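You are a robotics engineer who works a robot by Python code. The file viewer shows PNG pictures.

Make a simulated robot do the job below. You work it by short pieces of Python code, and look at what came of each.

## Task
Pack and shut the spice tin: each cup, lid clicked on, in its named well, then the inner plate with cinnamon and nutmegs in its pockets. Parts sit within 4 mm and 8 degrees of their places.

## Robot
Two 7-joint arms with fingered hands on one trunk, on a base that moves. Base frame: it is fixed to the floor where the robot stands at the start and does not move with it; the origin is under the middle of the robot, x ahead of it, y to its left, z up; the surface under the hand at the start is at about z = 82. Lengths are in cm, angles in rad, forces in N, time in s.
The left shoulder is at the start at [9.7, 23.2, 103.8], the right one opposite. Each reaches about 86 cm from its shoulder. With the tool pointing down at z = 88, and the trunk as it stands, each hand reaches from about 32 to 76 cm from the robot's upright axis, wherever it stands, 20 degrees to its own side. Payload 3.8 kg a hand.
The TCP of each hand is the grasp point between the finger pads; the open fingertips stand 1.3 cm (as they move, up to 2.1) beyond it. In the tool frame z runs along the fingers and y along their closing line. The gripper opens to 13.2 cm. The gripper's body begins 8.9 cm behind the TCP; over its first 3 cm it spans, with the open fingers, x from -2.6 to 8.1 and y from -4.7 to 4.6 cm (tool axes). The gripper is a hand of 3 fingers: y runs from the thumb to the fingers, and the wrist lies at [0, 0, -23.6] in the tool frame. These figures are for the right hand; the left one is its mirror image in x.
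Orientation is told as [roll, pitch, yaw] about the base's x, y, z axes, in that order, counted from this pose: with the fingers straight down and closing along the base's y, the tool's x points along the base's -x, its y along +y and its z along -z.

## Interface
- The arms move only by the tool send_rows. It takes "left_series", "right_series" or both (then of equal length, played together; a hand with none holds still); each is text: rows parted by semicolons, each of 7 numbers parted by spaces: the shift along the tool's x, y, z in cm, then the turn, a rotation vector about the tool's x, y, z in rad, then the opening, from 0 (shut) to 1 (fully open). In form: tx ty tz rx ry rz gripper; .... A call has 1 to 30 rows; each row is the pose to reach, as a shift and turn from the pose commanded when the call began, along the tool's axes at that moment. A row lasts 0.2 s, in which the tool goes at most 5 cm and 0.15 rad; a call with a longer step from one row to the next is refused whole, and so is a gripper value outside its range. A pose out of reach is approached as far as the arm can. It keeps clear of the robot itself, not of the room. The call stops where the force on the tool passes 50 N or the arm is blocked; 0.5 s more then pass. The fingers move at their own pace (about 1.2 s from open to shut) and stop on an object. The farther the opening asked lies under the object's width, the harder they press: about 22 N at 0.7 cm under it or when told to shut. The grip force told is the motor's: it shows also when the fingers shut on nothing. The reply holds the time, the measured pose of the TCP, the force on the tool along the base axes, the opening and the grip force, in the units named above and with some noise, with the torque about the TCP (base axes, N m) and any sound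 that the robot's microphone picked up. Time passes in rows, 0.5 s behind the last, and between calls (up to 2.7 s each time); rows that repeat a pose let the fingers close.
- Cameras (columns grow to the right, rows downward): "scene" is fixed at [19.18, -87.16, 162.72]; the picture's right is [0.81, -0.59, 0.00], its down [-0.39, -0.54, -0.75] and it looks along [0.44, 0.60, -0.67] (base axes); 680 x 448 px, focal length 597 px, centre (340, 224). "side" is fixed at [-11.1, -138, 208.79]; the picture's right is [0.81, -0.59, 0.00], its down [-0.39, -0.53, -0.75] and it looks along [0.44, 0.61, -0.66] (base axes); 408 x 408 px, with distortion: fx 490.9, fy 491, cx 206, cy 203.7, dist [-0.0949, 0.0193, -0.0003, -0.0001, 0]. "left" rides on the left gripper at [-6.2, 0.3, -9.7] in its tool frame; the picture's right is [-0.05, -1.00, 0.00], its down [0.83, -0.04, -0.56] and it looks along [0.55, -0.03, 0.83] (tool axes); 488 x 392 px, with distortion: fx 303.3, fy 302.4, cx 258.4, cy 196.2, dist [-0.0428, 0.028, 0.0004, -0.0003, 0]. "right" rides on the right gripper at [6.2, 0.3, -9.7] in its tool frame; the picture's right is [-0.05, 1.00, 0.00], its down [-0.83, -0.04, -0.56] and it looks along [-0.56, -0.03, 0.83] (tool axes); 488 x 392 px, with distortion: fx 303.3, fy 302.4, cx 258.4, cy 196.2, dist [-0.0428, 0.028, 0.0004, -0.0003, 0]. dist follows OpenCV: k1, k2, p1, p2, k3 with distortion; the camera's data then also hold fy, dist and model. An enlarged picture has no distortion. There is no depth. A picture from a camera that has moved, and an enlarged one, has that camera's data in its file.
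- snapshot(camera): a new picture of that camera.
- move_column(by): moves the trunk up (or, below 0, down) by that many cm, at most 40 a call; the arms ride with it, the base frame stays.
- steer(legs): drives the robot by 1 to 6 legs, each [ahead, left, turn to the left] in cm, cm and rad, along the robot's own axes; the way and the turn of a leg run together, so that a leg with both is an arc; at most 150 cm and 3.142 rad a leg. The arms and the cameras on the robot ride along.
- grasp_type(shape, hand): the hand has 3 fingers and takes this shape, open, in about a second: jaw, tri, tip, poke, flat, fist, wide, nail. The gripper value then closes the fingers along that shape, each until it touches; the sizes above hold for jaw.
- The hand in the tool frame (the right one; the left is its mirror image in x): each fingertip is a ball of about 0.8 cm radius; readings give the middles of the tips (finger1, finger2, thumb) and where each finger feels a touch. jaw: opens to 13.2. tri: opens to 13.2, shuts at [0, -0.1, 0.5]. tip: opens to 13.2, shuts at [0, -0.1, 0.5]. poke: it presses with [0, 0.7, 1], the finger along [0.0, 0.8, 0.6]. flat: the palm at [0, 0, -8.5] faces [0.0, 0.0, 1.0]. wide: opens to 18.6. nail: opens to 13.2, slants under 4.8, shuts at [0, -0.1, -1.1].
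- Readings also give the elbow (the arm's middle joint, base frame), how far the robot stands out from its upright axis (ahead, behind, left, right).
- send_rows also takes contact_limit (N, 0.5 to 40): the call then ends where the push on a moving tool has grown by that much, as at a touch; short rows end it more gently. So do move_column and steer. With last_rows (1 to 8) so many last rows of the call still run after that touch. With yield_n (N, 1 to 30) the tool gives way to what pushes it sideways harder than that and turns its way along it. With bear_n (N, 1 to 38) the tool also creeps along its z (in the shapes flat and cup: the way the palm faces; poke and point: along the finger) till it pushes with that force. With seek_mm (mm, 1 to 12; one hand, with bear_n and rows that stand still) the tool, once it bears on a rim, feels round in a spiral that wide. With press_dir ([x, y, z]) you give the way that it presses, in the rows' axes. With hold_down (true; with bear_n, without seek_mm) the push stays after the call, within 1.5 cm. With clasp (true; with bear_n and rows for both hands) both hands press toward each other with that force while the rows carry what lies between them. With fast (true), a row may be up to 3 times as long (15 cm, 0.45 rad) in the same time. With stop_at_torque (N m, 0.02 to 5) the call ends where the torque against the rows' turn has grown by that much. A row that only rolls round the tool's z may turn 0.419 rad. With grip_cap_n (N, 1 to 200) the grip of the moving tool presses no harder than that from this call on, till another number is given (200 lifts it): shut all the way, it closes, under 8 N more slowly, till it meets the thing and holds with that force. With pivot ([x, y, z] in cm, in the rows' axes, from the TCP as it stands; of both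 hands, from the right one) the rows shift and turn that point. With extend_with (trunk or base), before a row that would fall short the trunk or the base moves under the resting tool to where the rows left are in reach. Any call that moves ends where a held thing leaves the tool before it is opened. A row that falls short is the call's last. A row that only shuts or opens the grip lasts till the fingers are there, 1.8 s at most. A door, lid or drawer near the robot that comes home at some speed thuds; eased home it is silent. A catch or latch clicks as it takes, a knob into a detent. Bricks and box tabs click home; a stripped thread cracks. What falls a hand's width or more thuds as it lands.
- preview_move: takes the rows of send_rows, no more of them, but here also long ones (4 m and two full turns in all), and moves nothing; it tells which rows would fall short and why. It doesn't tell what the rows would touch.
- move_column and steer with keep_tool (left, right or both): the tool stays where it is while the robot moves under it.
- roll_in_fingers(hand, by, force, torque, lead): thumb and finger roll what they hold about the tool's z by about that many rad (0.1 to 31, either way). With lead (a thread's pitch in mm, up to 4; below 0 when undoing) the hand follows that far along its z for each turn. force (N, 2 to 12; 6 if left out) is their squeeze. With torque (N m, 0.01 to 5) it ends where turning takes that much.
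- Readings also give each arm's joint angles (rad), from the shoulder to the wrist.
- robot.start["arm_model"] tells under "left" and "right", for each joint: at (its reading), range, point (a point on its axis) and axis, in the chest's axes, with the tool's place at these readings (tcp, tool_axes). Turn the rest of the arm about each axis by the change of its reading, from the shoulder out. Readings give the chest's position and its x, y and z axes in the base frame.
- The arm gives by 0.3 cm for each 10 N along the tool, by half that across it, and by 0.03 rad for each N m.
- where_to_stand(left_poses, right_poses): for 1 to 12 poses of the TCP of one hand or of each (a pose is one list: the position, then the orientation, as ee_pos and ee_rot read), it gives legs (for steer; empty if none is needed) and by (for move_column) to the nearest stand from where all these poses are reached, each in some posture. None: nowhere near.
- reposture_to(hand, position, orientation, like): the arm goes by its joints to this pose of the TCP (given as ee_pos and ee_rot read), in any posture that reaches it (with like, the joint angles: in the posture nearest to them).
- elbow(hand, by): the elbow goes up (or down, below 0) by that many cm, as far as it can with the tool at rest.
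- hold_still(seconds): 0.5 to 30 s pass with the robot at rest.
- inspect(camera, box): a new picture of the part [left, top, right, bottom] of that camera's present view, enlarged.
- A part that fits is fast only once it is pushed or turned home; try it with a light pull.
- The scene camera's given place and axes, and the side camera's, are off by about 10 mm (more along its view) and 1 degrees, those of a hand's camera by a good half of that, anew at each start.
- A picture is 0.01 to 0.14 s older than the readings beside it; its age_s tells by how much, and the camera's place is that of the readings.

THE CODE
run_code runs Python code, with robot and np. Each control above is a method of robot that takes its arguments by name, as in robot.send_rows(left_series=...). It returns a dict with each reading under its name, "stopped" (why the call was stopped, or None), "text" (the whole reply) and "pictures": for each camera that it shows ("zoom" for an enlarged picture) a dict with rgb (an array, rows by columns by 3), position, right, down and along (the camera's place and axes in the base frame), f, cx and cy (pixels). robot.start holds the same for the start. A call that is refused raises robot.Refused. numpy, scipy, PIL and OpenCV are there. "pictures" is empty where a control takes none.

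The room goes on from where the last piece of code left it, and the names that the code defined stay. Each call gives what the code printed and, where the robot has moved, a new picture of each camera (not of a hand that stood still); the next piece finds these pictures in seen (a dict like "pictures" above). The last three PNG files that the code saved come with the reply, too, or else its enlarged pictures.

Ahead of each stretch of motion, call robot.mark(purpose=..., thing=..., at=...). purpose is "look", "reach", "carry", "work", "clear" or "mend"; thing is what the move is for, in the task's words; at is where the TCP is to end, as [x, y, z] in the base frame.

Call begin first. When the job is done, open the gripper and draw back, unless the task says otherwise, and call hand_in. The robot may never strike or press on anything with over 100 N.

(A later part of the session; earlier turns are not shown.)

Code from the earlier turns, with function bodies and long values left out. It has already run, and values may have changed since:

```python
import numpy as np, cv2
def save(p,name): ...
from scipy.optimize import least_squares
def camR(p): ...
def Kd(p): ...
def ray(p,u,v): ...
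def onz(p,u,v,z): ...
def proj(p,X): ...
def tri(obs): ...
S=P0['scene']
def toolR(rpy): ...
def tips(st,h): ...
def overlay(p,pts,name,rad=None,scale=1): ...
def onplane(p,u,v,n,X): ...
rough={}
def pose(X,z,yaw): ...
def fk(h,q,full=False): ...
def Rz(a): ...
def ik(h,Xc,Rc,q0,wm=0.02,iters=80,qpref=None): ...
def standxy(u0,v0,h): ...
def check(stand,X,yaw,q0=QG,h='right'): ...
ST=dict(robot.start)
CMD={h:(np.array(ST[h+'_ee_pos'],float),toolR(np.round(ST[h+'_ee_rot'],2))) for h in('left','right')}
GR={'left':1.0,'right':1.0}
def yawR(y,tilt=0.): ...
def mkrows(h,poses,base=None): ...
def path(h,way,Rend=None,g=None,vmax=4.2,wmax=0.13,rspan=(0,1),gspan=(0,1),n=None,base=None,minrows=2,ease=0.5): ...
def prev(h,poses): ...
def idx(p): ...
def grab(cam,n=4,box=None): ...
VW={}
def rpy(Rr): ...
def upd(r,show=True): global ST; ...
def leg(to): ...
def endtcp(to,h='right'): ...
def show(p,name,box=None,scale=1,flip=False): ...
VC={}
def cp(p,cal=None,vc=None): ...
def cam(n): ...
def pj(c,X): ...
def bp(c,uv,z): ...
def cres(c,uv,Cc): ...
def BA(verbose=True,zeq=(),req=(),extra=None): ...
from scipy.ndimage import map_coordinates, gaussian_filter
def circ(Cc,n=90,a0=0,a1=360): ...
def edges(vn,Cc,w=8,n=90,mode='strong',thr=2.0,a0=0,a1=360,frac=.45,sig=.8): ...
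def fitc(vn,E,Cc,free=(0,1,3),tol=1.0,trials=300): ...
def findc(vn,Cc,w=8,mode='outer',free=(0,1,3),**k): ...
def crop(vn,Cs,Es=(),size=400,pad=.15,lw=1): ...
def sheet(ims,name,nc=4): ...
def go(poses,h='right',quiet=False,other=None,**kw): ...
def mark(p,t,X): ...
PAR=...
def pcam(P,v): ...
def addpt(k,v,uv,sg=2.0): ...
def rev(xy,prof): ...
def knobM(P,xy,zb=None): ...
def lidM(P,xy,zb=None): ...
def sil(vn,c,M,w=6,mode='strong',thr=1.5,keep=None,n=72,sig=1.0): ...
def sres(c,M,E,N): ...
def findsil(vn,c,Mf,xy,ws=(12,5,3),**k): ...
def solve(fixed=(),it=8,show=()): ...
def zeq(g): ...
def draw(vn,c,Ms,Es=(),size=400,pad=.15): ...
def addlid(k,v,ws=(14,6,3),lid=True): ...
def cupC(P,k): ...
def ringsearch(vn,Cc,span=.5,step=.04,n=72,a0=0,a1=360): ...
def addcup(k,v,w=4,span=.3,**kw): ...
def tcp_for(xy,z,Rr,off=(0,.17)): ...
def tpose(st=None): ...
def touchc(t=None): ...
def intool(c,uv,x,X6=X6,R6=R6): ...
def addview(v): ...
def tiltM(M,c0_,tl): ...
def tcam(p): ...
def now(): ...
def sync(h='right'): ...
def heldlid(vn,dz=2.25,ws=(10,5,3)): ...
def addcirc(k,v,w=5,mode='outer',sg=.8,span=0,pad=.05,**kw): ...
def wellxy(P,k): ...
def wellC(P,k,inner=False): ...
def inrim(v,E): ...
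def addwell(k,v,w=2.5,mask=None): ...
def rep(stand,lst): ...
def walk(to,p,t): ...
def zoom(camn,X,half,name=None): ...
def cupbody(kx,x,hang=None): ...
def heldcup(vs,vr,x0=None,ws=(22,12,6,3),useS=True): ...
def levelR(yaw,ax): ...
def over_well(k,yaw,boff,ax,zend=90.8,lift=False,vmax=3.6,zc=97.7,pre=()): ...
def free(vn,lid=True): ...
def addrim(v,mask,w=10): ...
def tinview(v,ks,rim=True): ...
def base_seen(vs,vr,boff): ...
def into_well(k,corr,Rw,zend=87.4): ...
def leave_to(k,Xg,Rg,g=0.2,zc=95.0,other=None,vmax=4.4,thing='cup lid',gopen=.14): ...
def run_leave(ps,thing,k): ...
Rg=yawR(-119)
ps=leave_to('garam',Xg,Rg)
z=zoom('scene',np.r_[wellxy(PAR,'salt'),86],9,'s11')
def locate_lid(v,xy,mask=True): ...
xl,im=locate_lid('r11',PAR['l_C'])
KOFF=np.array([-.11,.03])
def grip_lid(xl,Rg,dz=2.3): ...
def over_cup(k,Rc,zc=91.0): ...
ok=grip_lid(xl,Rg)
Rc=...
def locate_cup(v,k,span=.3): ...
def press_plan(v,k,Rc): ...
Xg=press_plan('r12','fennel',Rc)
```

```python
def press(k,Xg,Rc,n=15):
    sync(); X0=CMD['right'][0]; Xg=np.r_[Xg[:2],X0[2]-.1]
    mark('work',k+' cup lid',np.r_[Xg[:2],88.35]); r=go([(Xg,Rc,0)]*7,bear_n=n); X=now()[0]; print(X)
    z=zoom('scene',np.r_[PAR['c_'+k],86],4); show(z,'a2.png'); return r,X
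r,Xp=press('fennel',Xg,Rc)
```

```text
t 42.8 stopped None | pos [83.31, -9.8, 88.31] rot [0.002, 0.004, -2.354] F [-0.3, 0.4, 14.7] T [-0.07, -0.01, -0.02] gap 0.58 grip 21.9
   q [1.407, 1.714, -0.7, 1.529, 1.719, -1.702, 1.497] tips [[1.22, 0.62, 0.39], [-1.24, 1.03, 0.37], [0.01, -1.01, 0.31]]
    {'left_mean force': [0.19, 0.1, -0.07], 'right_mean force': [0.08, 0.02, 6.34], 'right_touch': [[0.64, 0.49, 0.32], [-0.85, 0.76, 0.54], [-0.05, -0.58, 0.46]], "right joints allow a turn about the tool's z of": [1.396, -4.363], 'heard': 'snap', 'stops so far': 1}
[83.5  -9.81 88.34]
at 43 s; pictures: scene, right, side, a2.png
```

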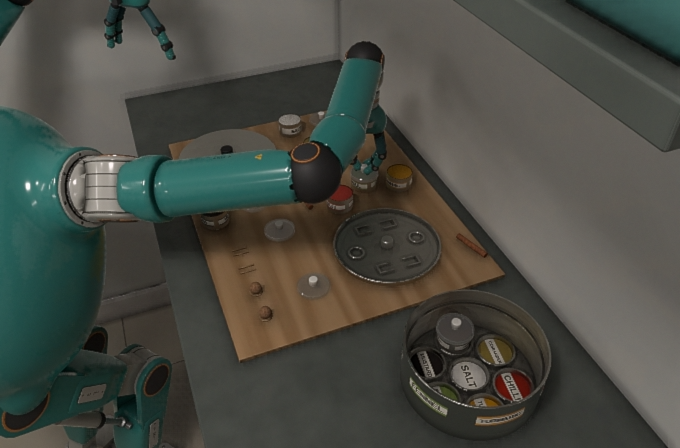

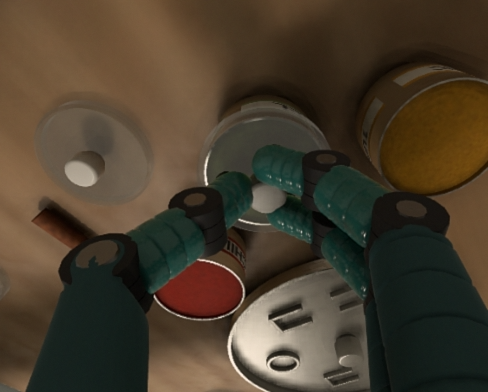

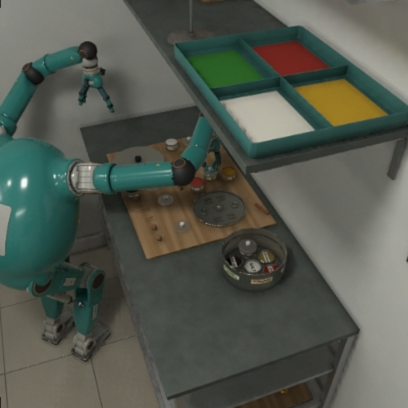

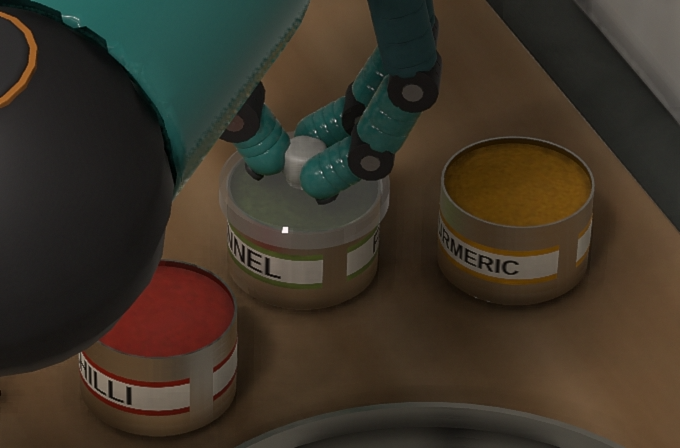

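```python
def sync_pressed():
    sync(); X,Rt=CMD['right']; CMD['right']=(X-[0,0,.055*ST['right_ft_force'][2]],Rt)
def carry_plan(k,yaw,boff,ax=(0,0,1),zc=97.6,vmax=4.0):
    sync_pressed(); X0,R_=CMD['right']; lift=[(X0+[0,0,dz],R_,0) for dz in(.7,1.6,3.0,4.9)]
    Rw=levelR(yaw,ax); wxy=wellxy(PAR,k); tc=PAR['o_tinrim'][:2]; inw=(tc-wxy)/max(np.linalg.norm(tc-wxy),1)
    Xg=np.r_[wxy+inw*.1,90.9]; Xg[:2]-=(Rw@boff)[:2]; X1=lift[-1][0]; d=X1[:2]-Xg[:2]; D_=np.linalg.norm(d); d/=D_
    s=np.linspace(0,D_,200); ds=[a for a in s if np.linalg.norm(Xg[:2]+d*a-tc)>14.3][0]
    way=[np.r_[X1[:2]-d*1.5,94.8],np.r_[Xg[:2]+d*ds,zc],np.r_[Xg[:2]+d*2.0+inw*.3,zc],np.r_[Xg[:2]+inw*.3,95.4],Xg]
    ps=lift+path('right',way,Rw,vmax=vmax,rspan=(.03,.8),ease=.6,base=(X1,R_)); r=prev('right',ps)
    return ps,Xg,Rw,'every row' in r['text']
ps,Xg,Rw,ok=carry_plan('fennel',-170,np.array([-.1,.2,5.17])); print(np.array([p[0] for p in ps]))
if ok:
    mark('carry','fennel cup',Xg); r=go(ps); print(Xg,now()[0])
    VW['r13']=grab('right',4); zoom('scene',np.r_[wellxy(PAR,'fennel'),87],6,'s13'); show(VW['r13'],'a1.png',scale=.75); show(VW['s13'],'a2.png',scale=1.5)
```

```text
26 rows: every row is in reach
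[[ 83.5   -9.81  88.23]
 [ 83.5   -9.81  89.13]
 [ 83.5   -9.81  90.53]
 [ 83.5   -9.81  92.43]
 [ 83.22 -10.39  93.76]
 [ 82.79 -11.27  94.84]
 [ 82.16 -12.56  95.21]
 [ 81.35 -14.22  95.6 ]
 [ 80.35 -16.27  95.99]
 [ 79.15 -18.71  96.36]
 [ 77.78 -21.51  96.69]
 [ 76.26 -24.62  96.97]
 [ 74.62 -27.96  97.2 ]
 [ 72.92 -31.45  97.38]
 [ 71.21 -34.98  97.5 ]
 [ 69.54 -38.44  97.57]
 [ 67.97 -41.73  97.6 ]
 [ 66.48 -44.89  97.6 ]
 [ 65.01 -48.09  97.6 ]
 [ 63.63 -51.08  97.6 ]
 [ 62.44 -53.67  97.6 ]
 [ 61.47 -55.72  97.6 ]
 [ 60.69 -57.4   95.93]
 [ 60.44 -57.54  94.06]
 [ 60.32 -57.54  92.35]
 [ 60.29 -57.55  90.9 ]]
t 48.5 stopped None | pos [60.11, -57.69, 91.05] rot [0.001, -0.007, -2.97] F [0.6, 0.5, -1.1] T [0.0, -0.01, 0.01] gap 0.47 grip 21.9
   q [1.761, 2.405, -1.855, 0.826, 2.176, -1.536, 0.618] tips [[1.22, 0.62, 0.39], [-1.24, 1.03, 0.37], [0.01, -1.01, 0.31]]
    {'right_touch': [[0.73, 0.45, 0.48], [-0.69, 0.86, 0.43], [-0.04, -0.42, 0.45]], "right joints allow a turn about the tool's z of": [2.618, -3.665], 'stops so far': 1}
[ 60.29 -57.55  90.9 ] [ 60.26 -57.77  91.21]
at 48 s; pictures: scene, right, side, a1.png, a2.png
```

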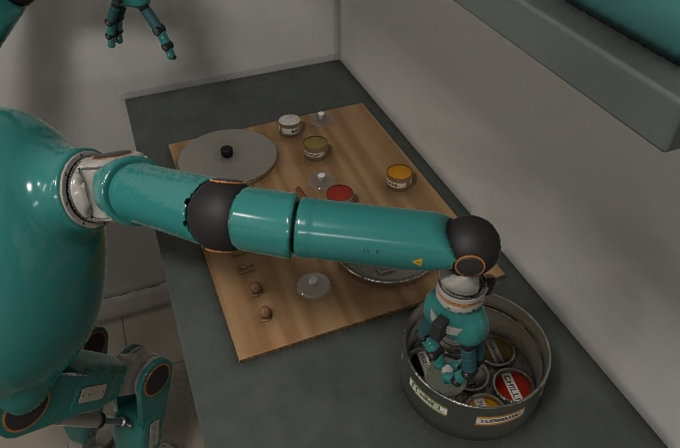

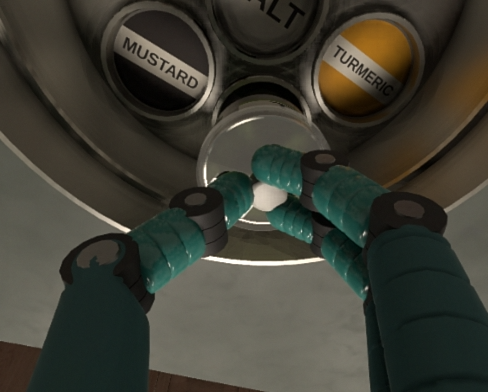

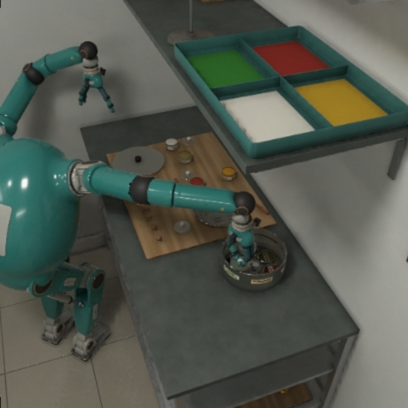

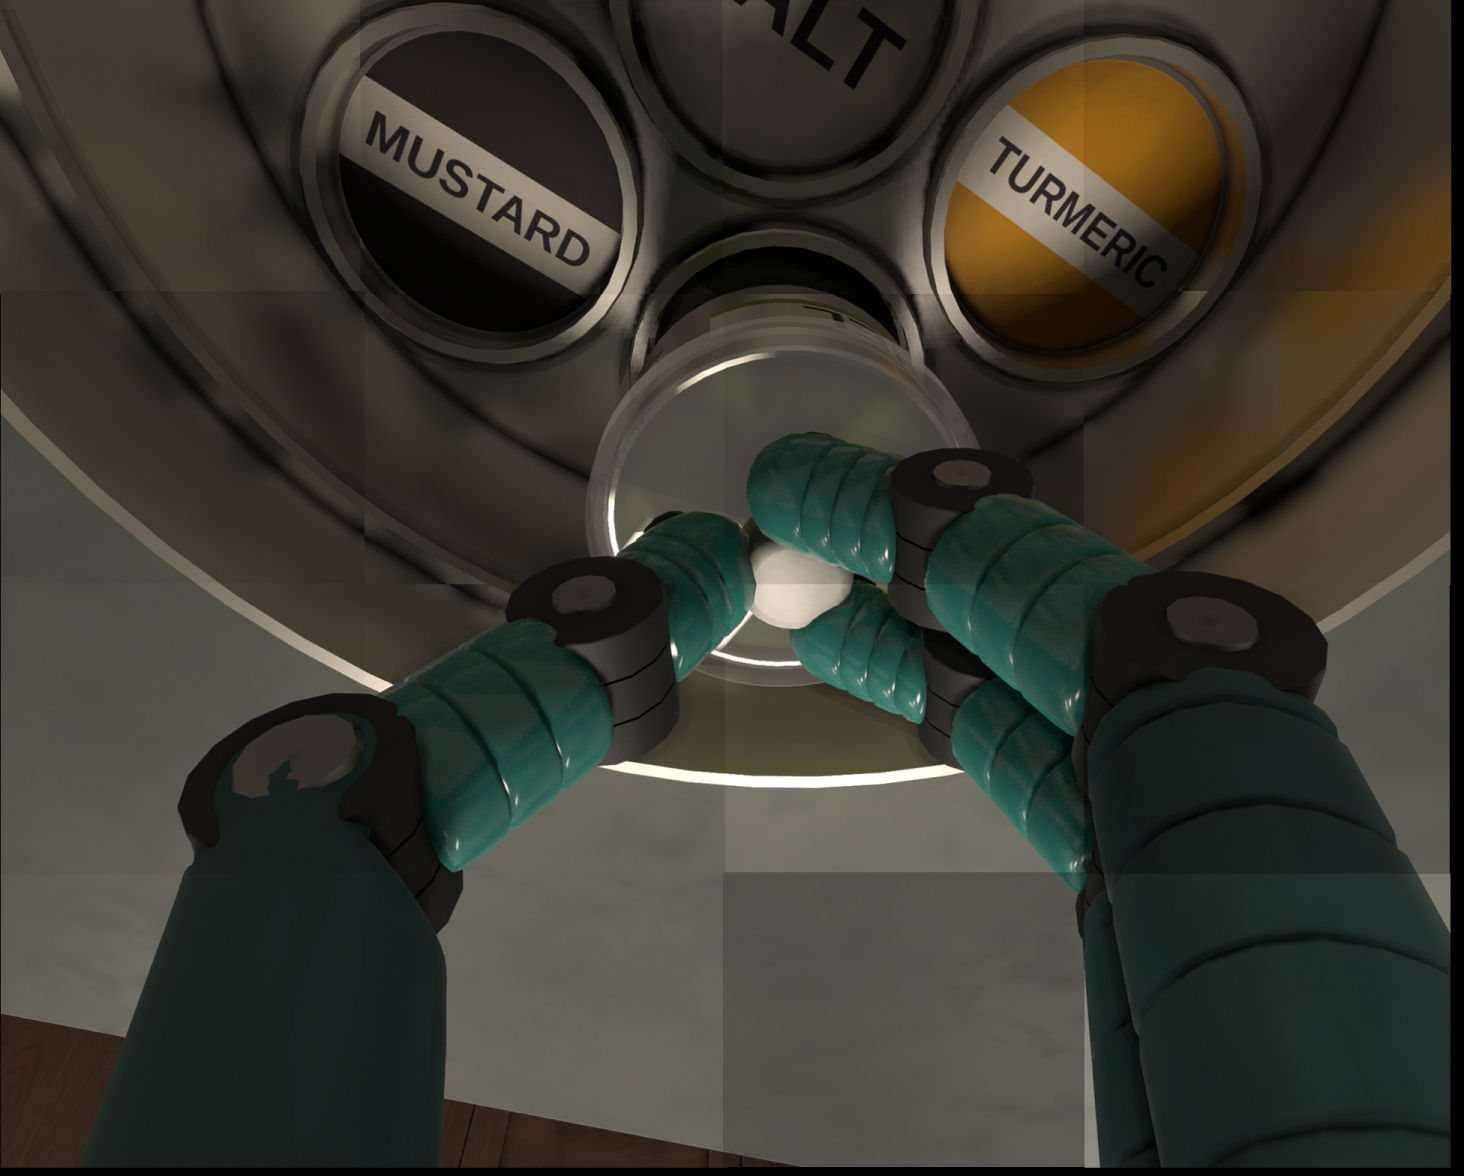

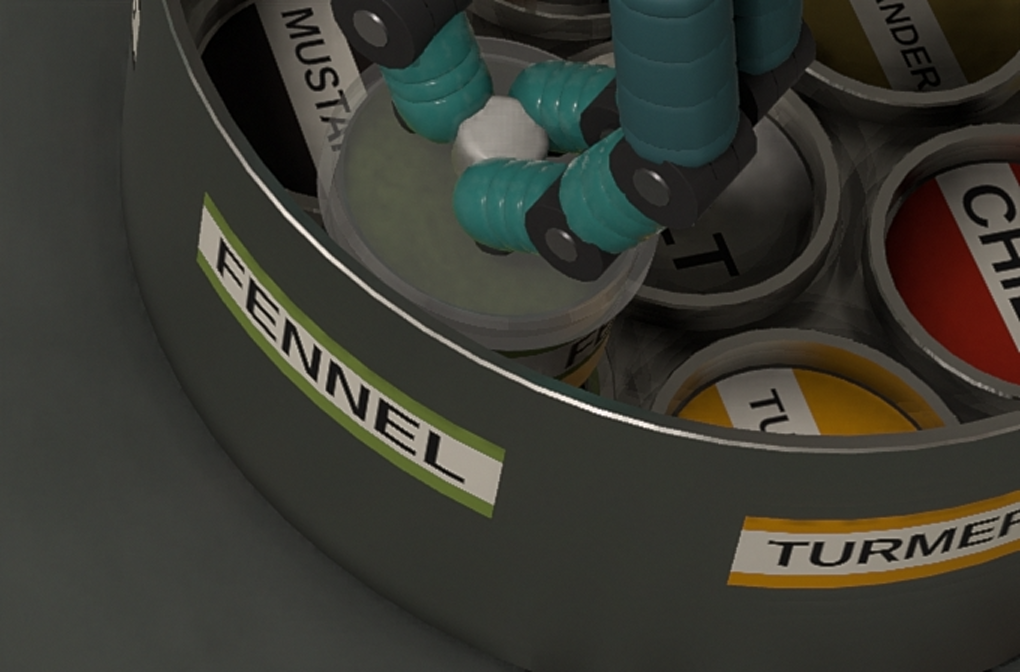

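```python
def locate_tin(v,ks,rim=True,ws=(12,6,3),lid=True):
    p=VW[v]; c=cp(p); m=free(v,lid) if p['cam']=='right' else (lambda E:np.ones(len(E),bool)); x=np.zeros(4); VC.pop(v,None)
    if 'sm' not in p: p['sm']=gaussian_filter(p['rgb'].astype(np.float32),(.8,.8,0))
    def PP(x):
        P={'o_tinrim':PAR['o_tinrim']+np.r_[x[:3],0],'wells':PAR['wells']+[0,x[3],x[2],0,0]}; return P
    im=p['sm']; cs=[(k,i) for k in ks for i in(0,1)]
    pts=np.vstack([circ(wellC(PAR,k,i),60) for k,i in cs]); nrm=np.vstack([(circ(np.r_[0,0,0,1.],60)) for k,i in cs]); uv=pj(c,pts)
    ok=m(uv)&inrim(v,uv)&(uv[:,0]>25)&(uv[:,1]>25)&(uv[:,0]<im.shape[1]-40)&(uv[:,1]<im.shape[0]-40); pts=pts[ok]; nrm=nrm[ok]
    def samp(Q): A=pj(c,Q).astype(np.float32); return cv2.remap(im,A[None,:,0],A[None,:,1],cv2.INTER_LINEAR)[0]
    g=np.arange(-.36,.361,.03); S_=np.array([[np.sqrt(np.linalg.norm(samp(pts+[a,b,0]+.03*nrm)-samp(pts+[a,b,0]-.03*nrm),axis=1)).sum() for b in g] for a in g]); i,j=np.unravel_index(S_.argmax(),S_.shape); x[:2]=g[i],g[j]
    for w in ws[1:]:
        P=PP(x); obs=[]
        for k,i in cs:
            E=edges(v,wellC(P,k,i),w,mode='near',thr=1.2,frac=.4,n=60)
            if len(E): E=E[inrim(v,E)]
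            if len(E): E=E[m(E)]
            if len(E): obs.append((k,i,E))
        Er=np.zeros((0,2))
        if rim:
            Er=edges(v,P['o_tinrim'],w*1.5,mode='outer',frac=.3,n=180)
            if len(Er): Er=Er[m(Er)]
        def f(x): P=PP(x); return np.concatenate([cres(c,E,wellC(P,k,i)) for k,i,E in obs]+([cres(c,Er,P['o_tinrim'])/2] if len(Er) else [])+[[x[2]/.03,x[3]/.005]])
        x=least_squares(f,x,loss='cauchy').x
    P=PP(x); print('tin offset in view',x[:3],np.degrees(x[3]).round(2),'n',sum(len(o[2]) for o in obs),'rms',np.median(np.abs(f(x))).round(2))
    return P,crop(v,[wellC(P,k,i) for k,i in cs],[o[2] for o in obs]+[Er],size=600,pad=.02)
def well_plan(v,k,ks,vs=None):
    P,im=locate_tin(v,ks); boff,ax,ims,x=heldcup(vs,v,useS=False,ws=(12,6,3)); X,Rt=tcam(VW[v]); B=X+Rt@boff
    corr=wellxy(P,k)-B[:2]; print('corr',corr); sheet([im]+ims,'a1.png',2); return corr,ax,P
corr,ax,P=well_plan('r13','fennel',['mustard','turmeric','salt','fennel'])
```

```text
tin offset in view [-0.1  -0.38  0.1 ] 0.0 n 320 rms 0.43
knob off [-0.14  0.46] dz 0.04 axis in tool deg [ 0.61 -2.44] base in tool [-0.09  0.26  5.13] base [ 60.19 -58.04  86.09]
corr [-0.15 -0.1 ]
at 48 s; pictures: a1.png
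```

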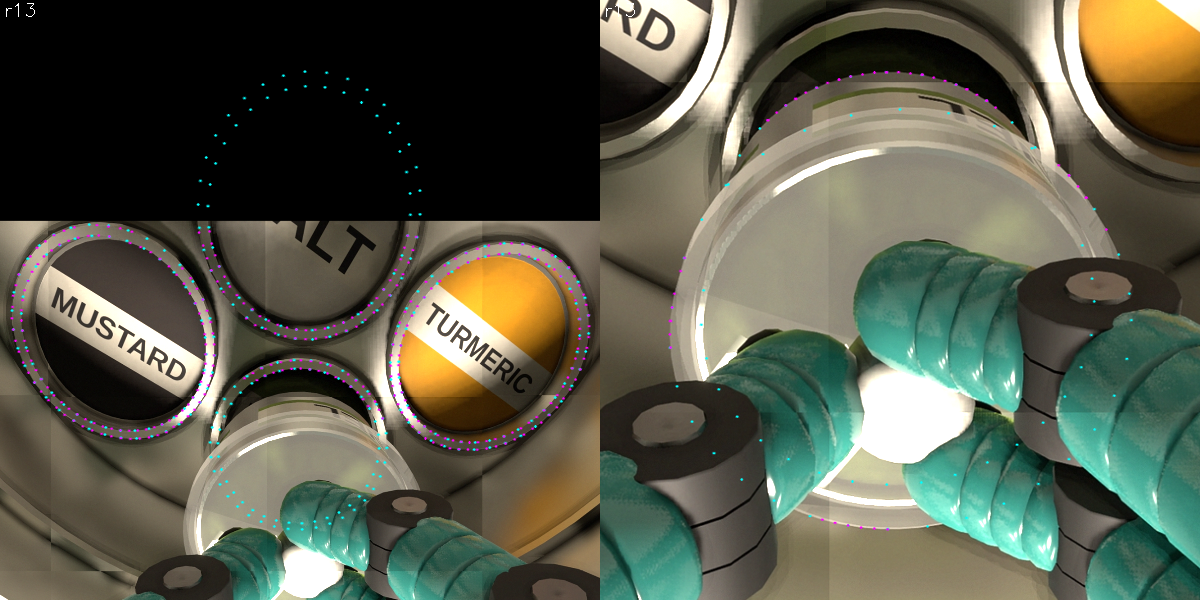

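```python
locate_tin('s11',['salt','coriander','chilli','mustard']); locate_tin('sT',['salt','coriander','chilli','mustard'])
def into_well(k,corr,zend=87.4,dz=0.):
    sync(); X0,R_=CMD['right']; wxy=wellxy(PAR,k); tc=PAR['o_tinrim'][:2]; inw=(tc-wxy)/max(np.linalg.norm(tc-wxy),1)
    xy=X0[:2]+corr; zs=[(90.2,.12),(89.7,.12),(89.25,.1),(88.8,0),(88.4,0),(88.05,0),(87.8,0),(87.6,0),(zend,0)]
    ps=[(np.r_[xy+inw*a,z+dz],R_,0) for z,a in zs if z<X0[2]-.2]
    mark('carry',k+' cup',np.r_[xy,87.7]); r=go(ps,contact_limit=4); print(now()[0]); return r
r=into_well('fennel',corr,dz=.1)
VW['r14']=grab('right',3,[0,0,488,260]); show(VW['r14'],'a1.png',scale=.8)
```

```text
tin offset in view [0. 0. 0.] 0.0 n 421 rms 0.19
tin offset in view [0. 0. 0.] -0.0 n 387 rms 0.25
t 50.9 stopped stopped in row 9 (right hand): the force on the tool changed by as much as was asked; the commanded pose now lies on the row's line, as far along as the tool got | pos [59.96, -57.77, 87.8] rot [0.001, -0.007, -2.97] F [0.3, -0.1, 0.6] T [-0.01, -0.04, 0.05] gap 0.48 grip 21.8
   q [1.826, 2.416, -1.953, 0.883, 2.176, -1.457, 0.635] tips [[1.22, 0.62, 0.39], [-1.24, 1.03, 0.37], [0.01, -1.01, 0.31]]
    {'right_touch': [[0.72, 0.47, 0.4], [-0.55, 0.85, 0.43], [0.04, -0.39, 0.46]], "right joints allow a turn about the tool's z of": [2.618, -3.665], 'stops so far': 1, 'stopped in row 9 (right hand)': "the force on the tool changed by as much as was asked; the commanded pose now lies on the row's line, as far along as the tool got"}
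[ 60.16 -57.59  87.96]
at 51 s; pictures: scene, right, side, a1.png
```

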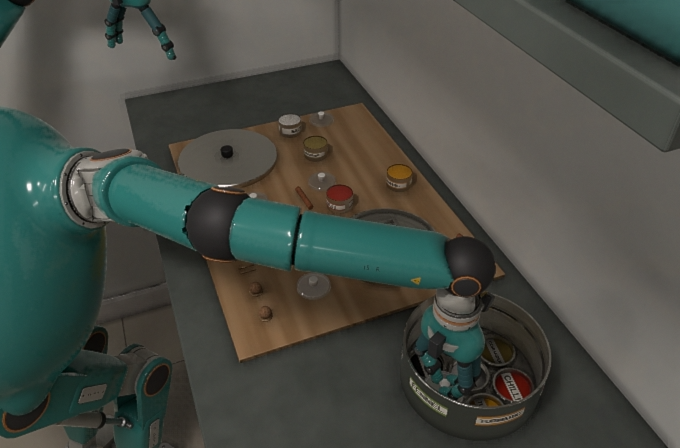

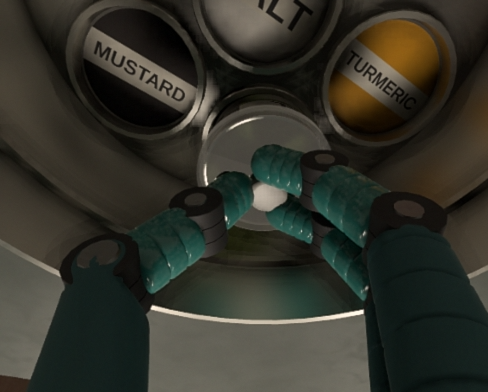

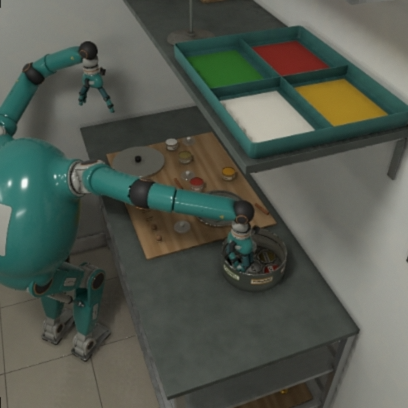

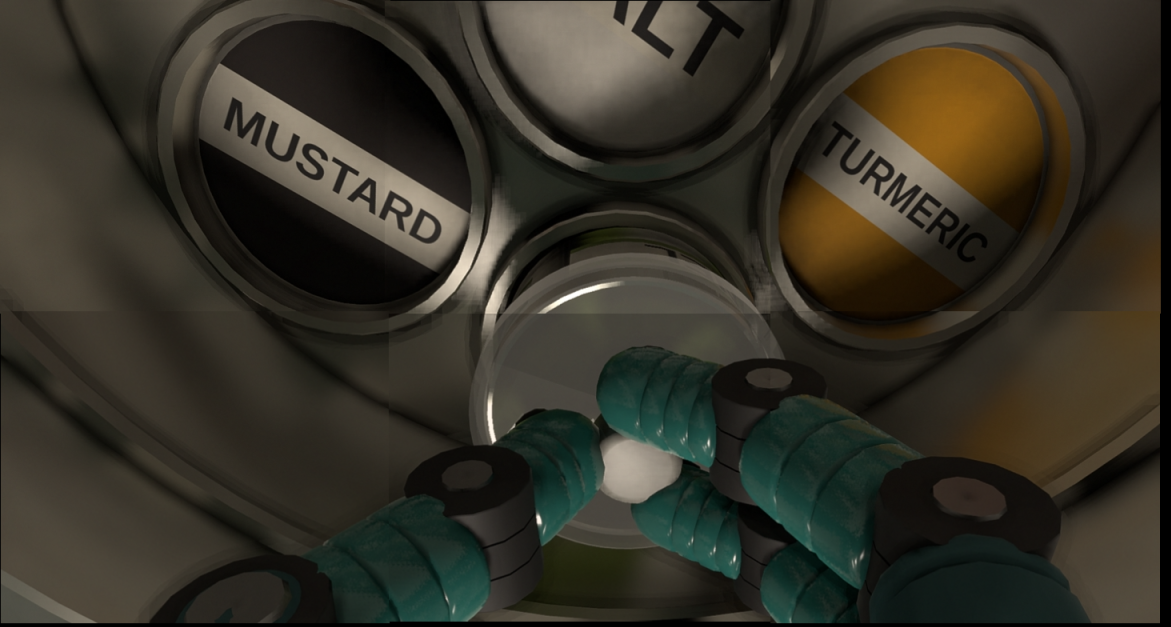

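```python
def now(): return tpose()
def sync(h='right'): CMD[h]=(np.array(ST[h+'_ee_pos'],float),toolR(ST[h+'_ee_rot']))
EEB=np.array([-.12,-.08,-.06])
def hover_lid(k,yaw): Rg=yawR(yaw); return tcp_for(PAR['l_'+k],88.5,Rg,(-.05,.2))+EEB,Rg
Xg,Rg=hover_lid('A',-150)
ps=leave_to('fennel',Xg,Rg)
r=run_leave(ps,'cup lid','fennel'); print(Xg)
VW['r15']=grab('right',3,[0,0,488,260]); z=zoom('scene',np.r_[wellxy(PAR,'salt'),86],9,'s15'); show(z,'a2.png',scale=1.5)
xl,im=locate_lid('r15',PAR['l_A']); save(im,'a1.png'); print(PAR['l_A'])
```

```text
29 rows: every row is in reach
t 58.4 stopped None | pos [91.35, 17.21, 88.4] rot [0.002, 0.001, -2.616] F [-0.6, -0.2, 0.2] T [-0.02, 0.0, -0.02] gap 2.61 grip 0.1
   q [2.049, 0.873, -1.075, 0.707, 1.435, -1.778, 1.791] tips [[1.18, 2.08, 0.54], [-1.21, 2.14, 0.5], [-0.1, -2.17, 0.42]]
    {"right joints allow a turn about the tool's z of": [1.222, -4.712], 'stops so far': 1}
[91.54 16.96 88.44]
lid at [91.7  16.64 83.11] in tool [-0.05  0.55  5.36] 39 68
[91.72 16.84]
at 58 s; pictures: scene, right, side, a2.png, a1.png
```

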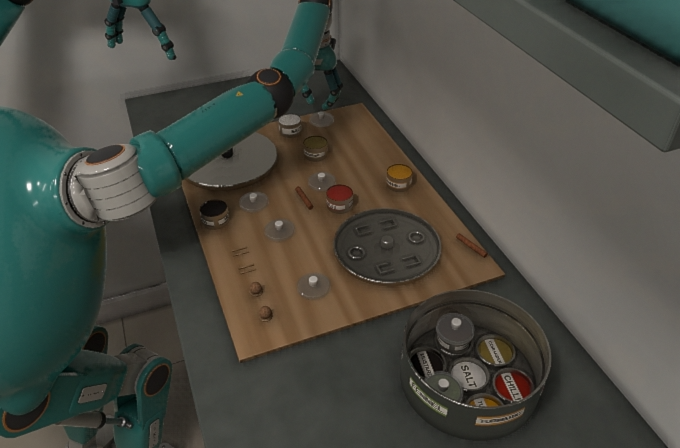

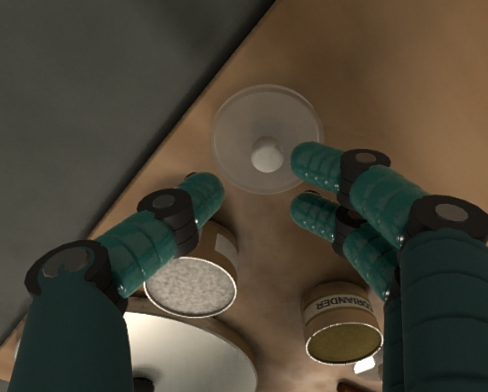

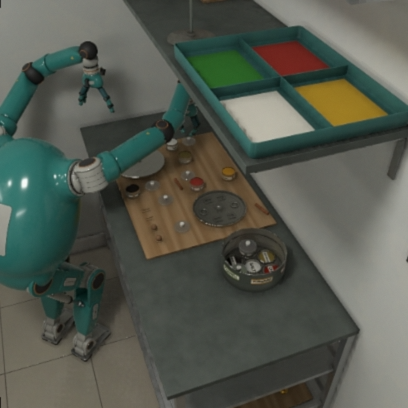

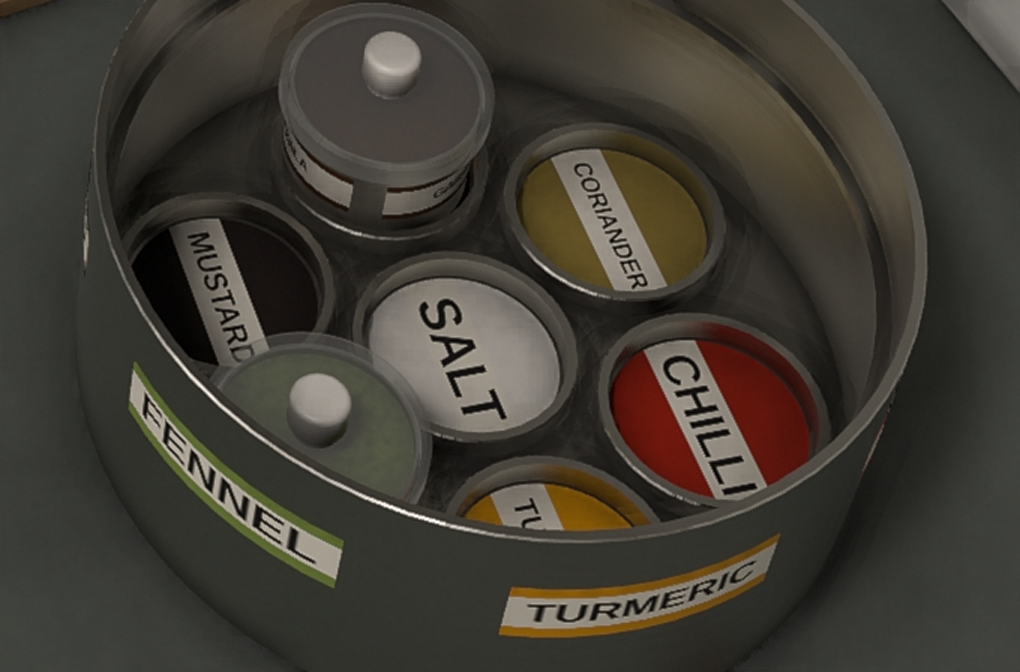

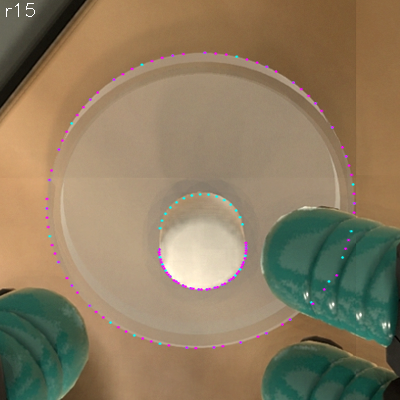

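```python
def grip_lid(v,xl,Rg,want=(-.12,.33,2.25)):
    Xv,Rv=tcam(VW[v]); rel=Rv.T@(xl-Xv); sync(); X0,R_=CMD['right']; Xg=X0+R_@rel-Rg@np.array(want)
    ps=path('right',[Xg],Rg,g=GR['right'],vmax=1.6,ease=1.0)+[(Xg,Rg,0.0),(Xg,Rg,0.0)]
    mark('reach','cup lid',Xg); r=go(ps); print(Xg)
    return r['right_grip_force']>10 and len(r.get('right_touch',[]))==3 and r['right_finger_gap']>.3
def over_cup(k,Rc,zc=91.0):
    sync(); X0=CMD['right'][0]; Xg=tcp_for(PAR['c_'+k],90.5,Rc,touchc()+[-.1,.05])+EEB; d=Xg[:2]-X0[:2]; D_=np.linalg.norm(d); d/=D_
    way=[np.r_[X0[:2]+d*.1,87.6],np.r_[X0[:2]+d*min(2.0,D_*.25),90.4],np.r_[X0[:2]+d*D_*.6,zc+.3],Xg]
    ps=path('right',way,Rc,vmax=3.4,rspan=(.1,.95),ease=.7); r=prev('right',ps)
    if 'every row' not in r['text']: raise Exception('short')
    mark('carry','cup lid',Xg); r=go(ps); print(Xg); return r
def press_plan(v,k,Rc):
    off,x,im=heldlid(v); cxy,im2=locate_cup(v,k,.42); X,Rt=tcam(VW[v]); rel=Rt.T@(cxy-X); X0,R_=tpose()
    Xg=X0+R_@rel-Rc@off; print('shift',Xg-X0); sheet([cv2.resize(im,(600,600)),im2],'a1.png',2); return Xg
ok=grip_lid('r15',xl,Rg); print(ok)
if ok:
    Rc=yawR(-150); r=over_cup('salt',Rc); VW['r16']=grab('right',4,[122,0,366,294]); Xg=press_plan('r16','salt',Rc)
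```

```text
t 60.5 stopped None | pos [91.6, 16.92, 85.43] rot [0.002, 0.001, -2.616] F [0.4, 0.5, 0.1] T [-0.03, 0.01, 0.0] gap 0.58 grip 22.4
   q [1.988, 0.878, -1.065, 0.74, 1.426, -1.731, 1.801] tips [[1.28, 0.85, 0.52], [-1.18, 1.13, 0.49], [0.01, -0.95, 0.29]]
    {'left_mean force': [-0.03, 0.02, -0.09], 'right_mean force': [0.12, -0.33, 0.52], 'right_touch': [[0.63, 0.6, 0.54], [-0.66, 0.86, 0.5], [0.04, -0.51, 0.44]], "right joints allow a turn about the tool's z of": [1.222, -4.712], 'stops so far': 1}
[91.53 17.05 85.29]
True
5 rows: every row is in reach
t 62.1 stopped None | pos [82.51, 17.41, 90.14] rot [-0.004, 0.0, -2.624] F [0.4, 0.5, 0.4] T [-0.01, -0.01, 0.0] gap 0.56 grip 22.0
   q [1.948, 1.07, -0.988, 1.307, 1.555, -1.848, 2.199] tips [[1.16, 0.72, 0.47], [-1.26, 1.04, 0.49], [0.01, -0.95, 0.29]]
    {'right_touch': [[0.71, 0.64, 0.49], [-0.72, 0.75, 0.46], [0.01, -0.55, 0.4]], "right joints allow a turn about the tool's z of": [0.698, -5.061], 'stops so far': 1}
[82.63 17.52 90.44]
touch centre [82.79 17.29] fit [82.78 17.18] tilt deg [1.58 0.35] dz 0.09 skirt centre [82.77 17.22 88.27] in tool [-0.09  0.33  2.16]
cup salt [82.81 17.1  86.82] vs map [ 0.07 -0.11  0.06] contrast 1.91
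shift [ 0.04 -0.12 -1.46]
at 62 s; pictures: scene, right, side, a1.png
```

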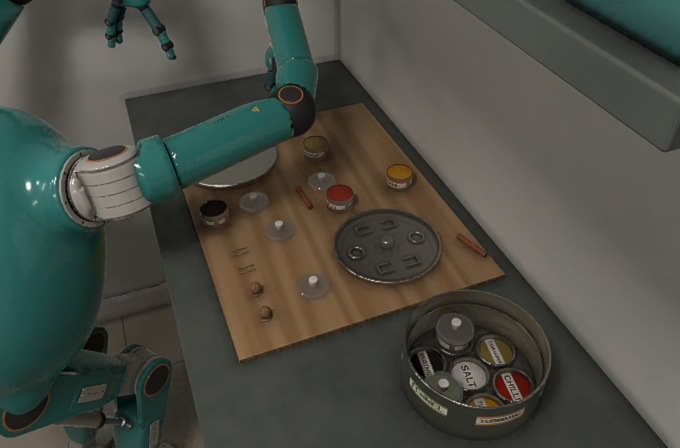

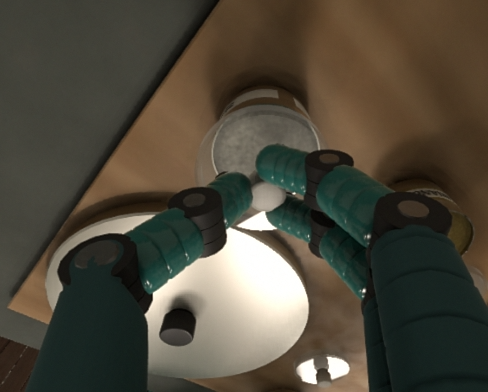

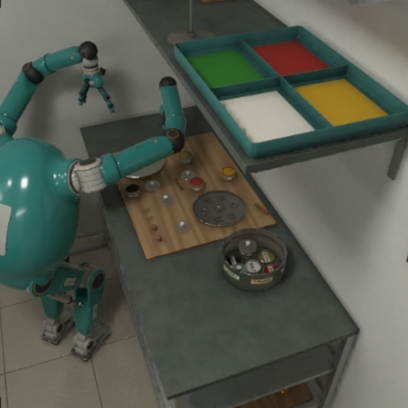

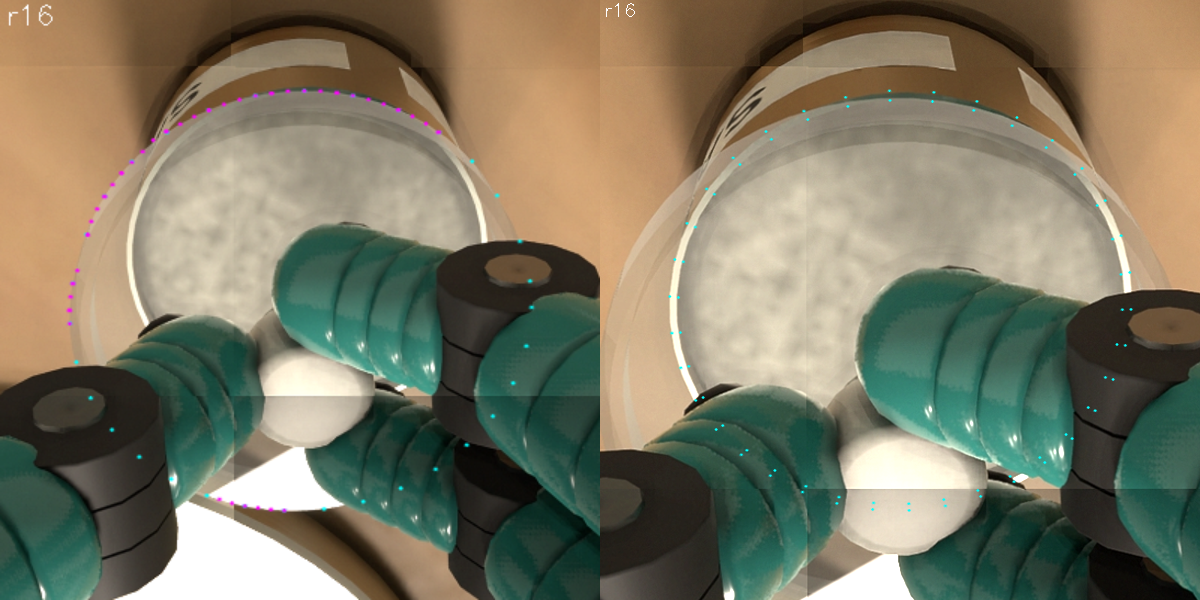

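```python
r,Xp=press('salt',Xg,Rc)
rough['mustard']=bp(cam('s2'),[proj(VW['s2'],onz(S,214,208,86.76))[0]],86.76)[0]; PAR['c_mustard']=rough['mustard'][:2].copy()
ims=[addcup('mustard','s2',span=.5),addlid('E','s0'),addlid('F','s0')]; solve(show=('c_m','l_E','l_F'),it=3); sheet(ims,'a1.png',3)
for k in 'DEFG': rough['lid'+k]=np.r_[PAR['l_'+k],85]
rough['mustard']=np.r_[PAR['c_mustard'],86]
c=cam('s0'); rough['st2']=bp(c,[(1208,620)],83.75)[0]; rough['st1']=bp(c,[(536,432)],83.75)[0]; rough['nut1']=PAR['p_nut1'].copy(); rough['nut2']=PAR['p_nut2'].copy(); rough['outer']=np.r_[64.6,15.5,86]
for S_ in (standxy(13.0,-2,42),):
    print(S_); rep(S_,[('lidG',85.4,-110),('lidG',94,-110),('lidF',85.4,-110),('lidE',85.4,-110),('lidD',85.4,-110),('mustard',88,-110),('chilli',88,-110),('turmeric',88,-110),('turmeric',95,-110),('coriander',88,-110),('coriander',95,-110),
 ('w_salt',97.6,-150),('w_chilli',97.6,-50),('w_turmeric',97.6,-110),('w_turmeric',87.6,-110),('w_coriander',97.6,-180),('w_mustard',97.6,-60),('w_mustard',87.6,-60),('st2',85,-90),('st2',90,-90),('st1',85,-100),('outer',87,-60),('nut1',85,-30),('nut2',85,-30)])
```

```text
t 63.7 stopped None | pos [82.61, 17.31, 88.29] rot [0.002, 0.004, -2.614] F [0.7, -1.3, 14.2] T [-0.1, 0.01, 0.01] gap 0.63 grip 21.8
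   q [1.906, 1.07, -0.988, 1.328, 1.536, -1.815, 2.196] tips [[1.2, 0.67, 0.44], [-1.16, 0.95, 0.35], [0.01, -0.95, 0.29]]
    {'left_mean force': [0.24, -0.25, 0.05], 'right_mean force': [0.1, -0.65, 7.36], 'right_touch': [[0.69, 0.56, 0.57], [-0.87, 0.83, 0.67], [-0.02, -0.58, 0.5]], "right joints allow a turn about the tool's z of": [0.698, -5.061], 'heard': 'snap', 'stops so far': 1}
[82.61 17.31 88.29]
mustard s2 [52.65 -0.9  86.75  2.68] 68
E s0 [61.73 -0.7 ] 36 [61.77 -0.69] 70
F s0 [ 61.29 -11.28] 36 [ 61.32 -11.27] 72
cost 372.0 bad {'pv_r3': 1.9}
cal_right [ 0.01 -0.16 -0.47] [-0.22 -0.4  -0.15] sd [0.03 0.04 0.04] [0.03 0.04 0.04]
cal_scene [ 0.32  0.73 -1.2 ] [ 0.   -0.34 -0.83] sd [0.08 0.08 0.11] [0.03 0.04 0.04]
l_E [61.723, -0.703] [0.03 0.04]
l_F [61.276, -11.277] [0.03 0.03]
c_mustard [52.635, -0.89] [0.04 0.06]
[11.97 -5.44  0.46]
lidG        z85.4 yaw -110 err 0.00 q [ 1.7   2.28 -1.19  2.39  1.91 -1.33  1.36] m 0.12 elb [ 40. -51. 115.] rel [ 31. -40.]
lidG        z94 yaw -110 err 0.00 q [ 1.76  2.3  -0.95  2.28  2.11 -1.59  1.33] m 0.23 elb [ 39. -51. 116.] rel [ 31. -40.]
lidF        z85.4 yaw -110 err 0.00 q [ 2.    1.64 -1.29  2.23  1.8  -1.51  1.86] m 0.28 elb [ 57. -41. 110.] rel [ 42. -27.]
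lidE        z85.4 yaw -110 err 0.00 q [ 2.16  1.3  -1.43  2.03  1.79 -1.49  2.01] m 0.48 elb [ 61. -31. 111.] rel [ 47. -18.]
lidD        z85.4 yaw -110 err 0.00 q [ 2.11  1.26 -1.46  1.47  1.77 -1.54  1.49] m 0.47 elb [ 62. -29. 109.] rel [ 59. -27.]
mustard     z88 yaw -110 err 0.00 q [ 2.26  1.28 -1.38  2.28  1.88 -1.5   2.3 ] m 0.23 elb [ 61. -30. 113.] rel [ 38. -14.]
chilli      z88 yaw -110 err 0.00 q [ 2.09  1.52 -1.41  1.66  1.8  -1.59  1.42] m 0.42 elb [ 59. -37. 110.] rel [ 54. -34.]
turmeric    z88 yaw -110 err 0.00 q [ 2.11  1.16 -1.46  0.75  1.75 -1.65  0.87] m 0.35 elb [ 63. -27. 109.] rel [ 66. -43.]
turmeric    z95 yaw -110 err 0.00 q [ 2.26  1.1  -1.5   0.56  1.74 -1.78  0.78] m 0.22 elb [ 62. -24. 112.] rel [ 66. -43.]
coriander   z88 yaw -110 err 0.00 q [ 2.2   0.87 -1.48  0.88  1.78 -1.63  1.3 ] m 0.38 elb [ 62. -17. 109.] rel [ 68. -21.]
coriander   z95 yaw -110 err 0.00 q [ 2.33  0.83 -1.51  0.74  1.82 -1.74  1.23] m 0.26 elb [ 61. -15. 113.] rel [ 68. -21.]
w_salt      z97.6 yaw -150 err 0.00 q [ 1.58  2.36 -1.24  1.27  2.04 -1.67  0.91] m 0.2 elb [ 38. -50. 117.] rel [ 26. -71.]
w_chilli    z97.6 yaw  -50 err 0.00 q [ 1.41  2.13 -1.1   0.76  1.99 -1.75 -1.1 ] m 0.25 elb [ 45. -49. 115.] rel [ 27. -77.]
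w_turmeric  z97.6 yaw -110 err 0.00 q [ 1.59  2.39 -1.35  1.11  2.06 -1.67 -0.  ] m 0.18 elb [ 37. -51. 117.] rel [ 21. -75.]
w_turmeric  z87.6 yaw -110 err 0.00 q [ 1.66  2.39 -1.66  1.28  2.12 -1.38  0.02] m 0.18 elb [ 37. -51. 115.] rel [ 21. -75.]
w_coriander z97.6 yaw -180 err 55.79 q [ 2.13  2.07 -1.41  0.97  1.67 -1.88 -3.  ] m 0.0 elb [ 46. -49. 112.] rel [ 33. -73.]
w_mustard   z97.6 yaw  -60 err 0.00 q [ 1.74  2.49 -1.25  1.61  2.01 -1.69 -0.44] m 0.08 elb [ 34. -52. 116.] rel [ 25. -64.]
w_mustard   z87.6 yaw  -60 err 0.00 q [ 1.69  2.49 -1.51  1.75  2.01 -1.36 -0.44] m 0.07 elb [ 34. -52. 116.] rel [ 25. -64.]
st2         z85 yaw  -90 err 0.00 q [ 1.86  1.56 -1.36  0.82  1.77 -1.59  0.15] m 0.42 elb [ 58. -39. 107.] rel [ 54. -63.]
st2         z90 yaw  -90 err 0.00 q [ 2.02  1.55 -1.43  0.74  1.74 -1.69  0.12] m 0.31 elb [ 58. -38. 109.] rel [ 54. -63.]
st1         z85 yaw -100 err 0.00 q [ 2.08  1.42 -1.42  1.81  1.77 -1.52  1.49] m 0.49 elb [ 60. -34. 110.] rel [ 52. -27.]
outer       z87 yaw  -60 err 0.00 q [ 2.26  0.8  -1.46  1.42  1.81 -1.55  1.04] m 0.46 elb [ 62. -14. 111.] rel [56. -5.]
nut1        z85 yaw  -30 err 13.77 q [ 1.97  2.57 -1.37  2.51  1.92 -1.39  0.  ] m 0.0 elb [ 31. -53. 113.] rel [ 22. -36.]
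nut2        z85 yaw  -30 err 13.08 q [ 1.63  2.3  -0.97  2.51  1.97 -1.27  0.28] m 0.0 elb [ 40. -50. 117.] rel [ 26. -32.]
at 64 s; pictures: scene, right, side, a2.png, a1.png
```

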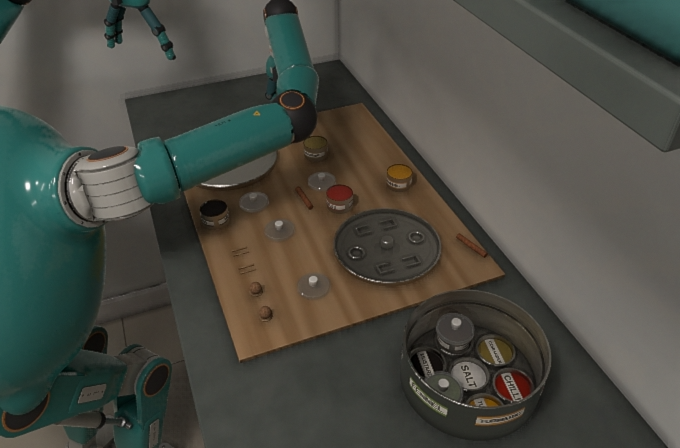

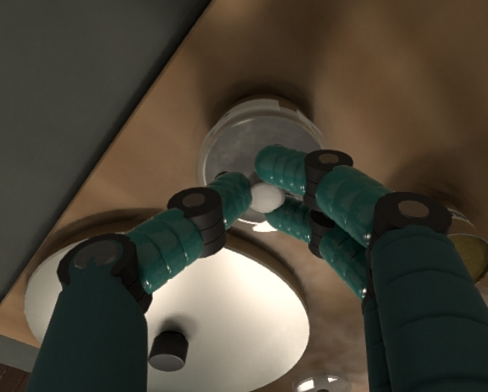

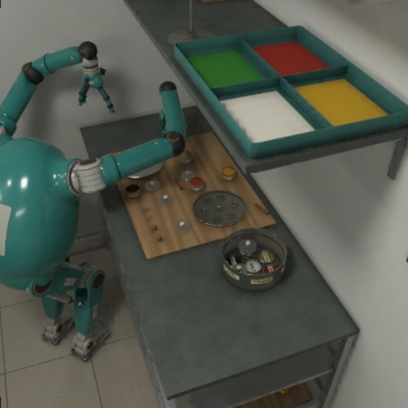

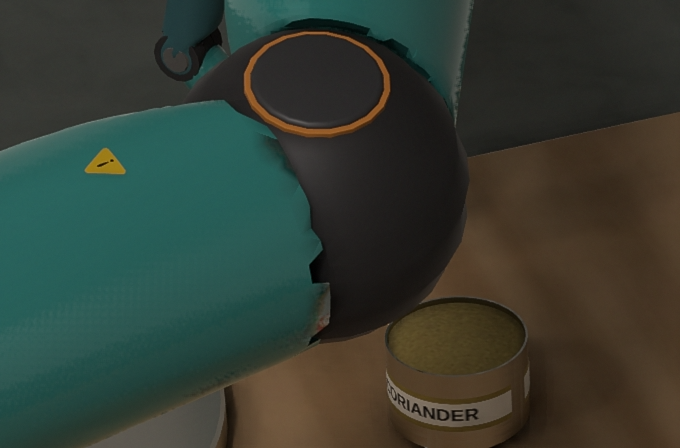

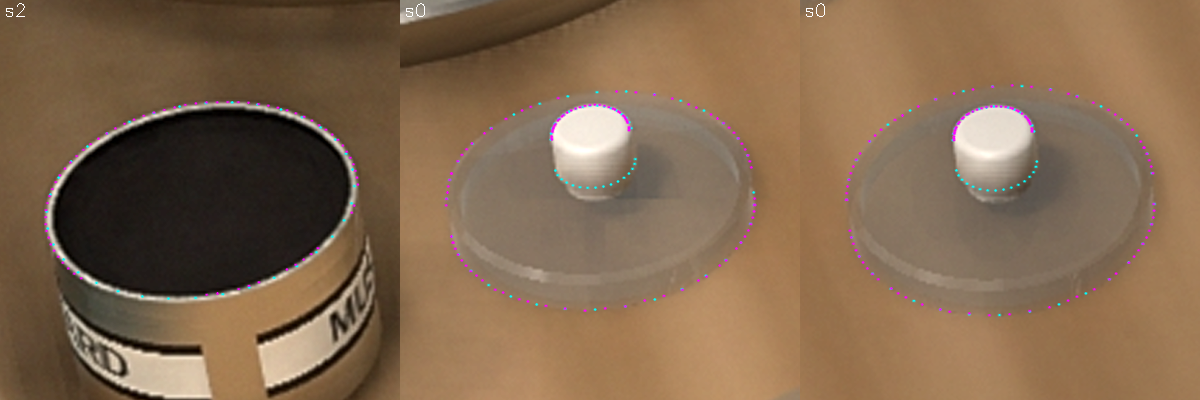

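```python
sync_pressed(); X0,R_=CMD['right']
ps=[(X0+[0,0,dz],R_,0) for dz in(.7,1.6,3.0,4.9,6.6,7.6)]; prev('right',ps)
mark('carry','salt cup',ps[-1][0]); r=go(ps)
SR=standxy(13.0,-2.4,41.5); print(leg(SR))
r=walk(SR,'carry','salt cup')
VW['r17']=grab('right',4,[122,0,366,294]); boff,ax,ims,x=heldcup(None,'r17',useS=False,ws=(14,6,3)); save(ims[0],'a1.png')
```

```text
6 rows: every row is in reach
t 65.4 stopped None | pos [82.57, 17.38, 95.13] rot [-0.001, -0.003, -2.614] F [0.1, -0.2, -1.1] T [0.03, -0.02, 0.0] gap 0.56 grip 21.3
   q [2.128, 1.087, -1.131, 1.232, 1.663, -1.871, 2.162] tips [[1.21, 0.64, 0.45], [-1.25, 0.96, 0.42], [0.01, -0.95, 0.29]]
    {'right_touch': [[0.68, 0.58, 0.51], [-0.67, 0.74, 0.54], [-0.02, -0.45, 0.35]], "right joints allow a turn about the tool's z of": [0.873, -5.061], 'stops so far': 1}
[-12.284618683456436, -13.338279875547254, -0.012705052985462983]
t 67.3 stopped None | pos [77.51, -0.83, 95.21] rot [-0.003, -0.004, -2.628] F [-0.6, 0.5, -0.5] T [-0.02, -0.01, 0.0] gap 0.56 grip 21.7
   q [2.128, 1.089, -1.129, 1.234, 1.663, -1.873, 2.162] tips [[1.21, 0.64, 0.45], [-1.25, 0.96, 0.42], [0.01, -0.95, 0.29]]
    {'right_touch': [[0.76, 0.55, 0.51], [-0.66, 0.72, 0.55], [0.03, -0.62, 0.38]], 'stops so far': 1}
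base [11.6, -5.75, 0.451] u,v,h 12.7 -2.4 41.5 left elbow v 42.6
knob off [-0.1   0.36] dz 0.02 axis in tool deg [ 0.58 -2.05] base in tool [-0.05  0.2   5.15] base [77.75 -0.84 90.04]
at 67 s; pictures: scene, right, left, side, a1.png
```

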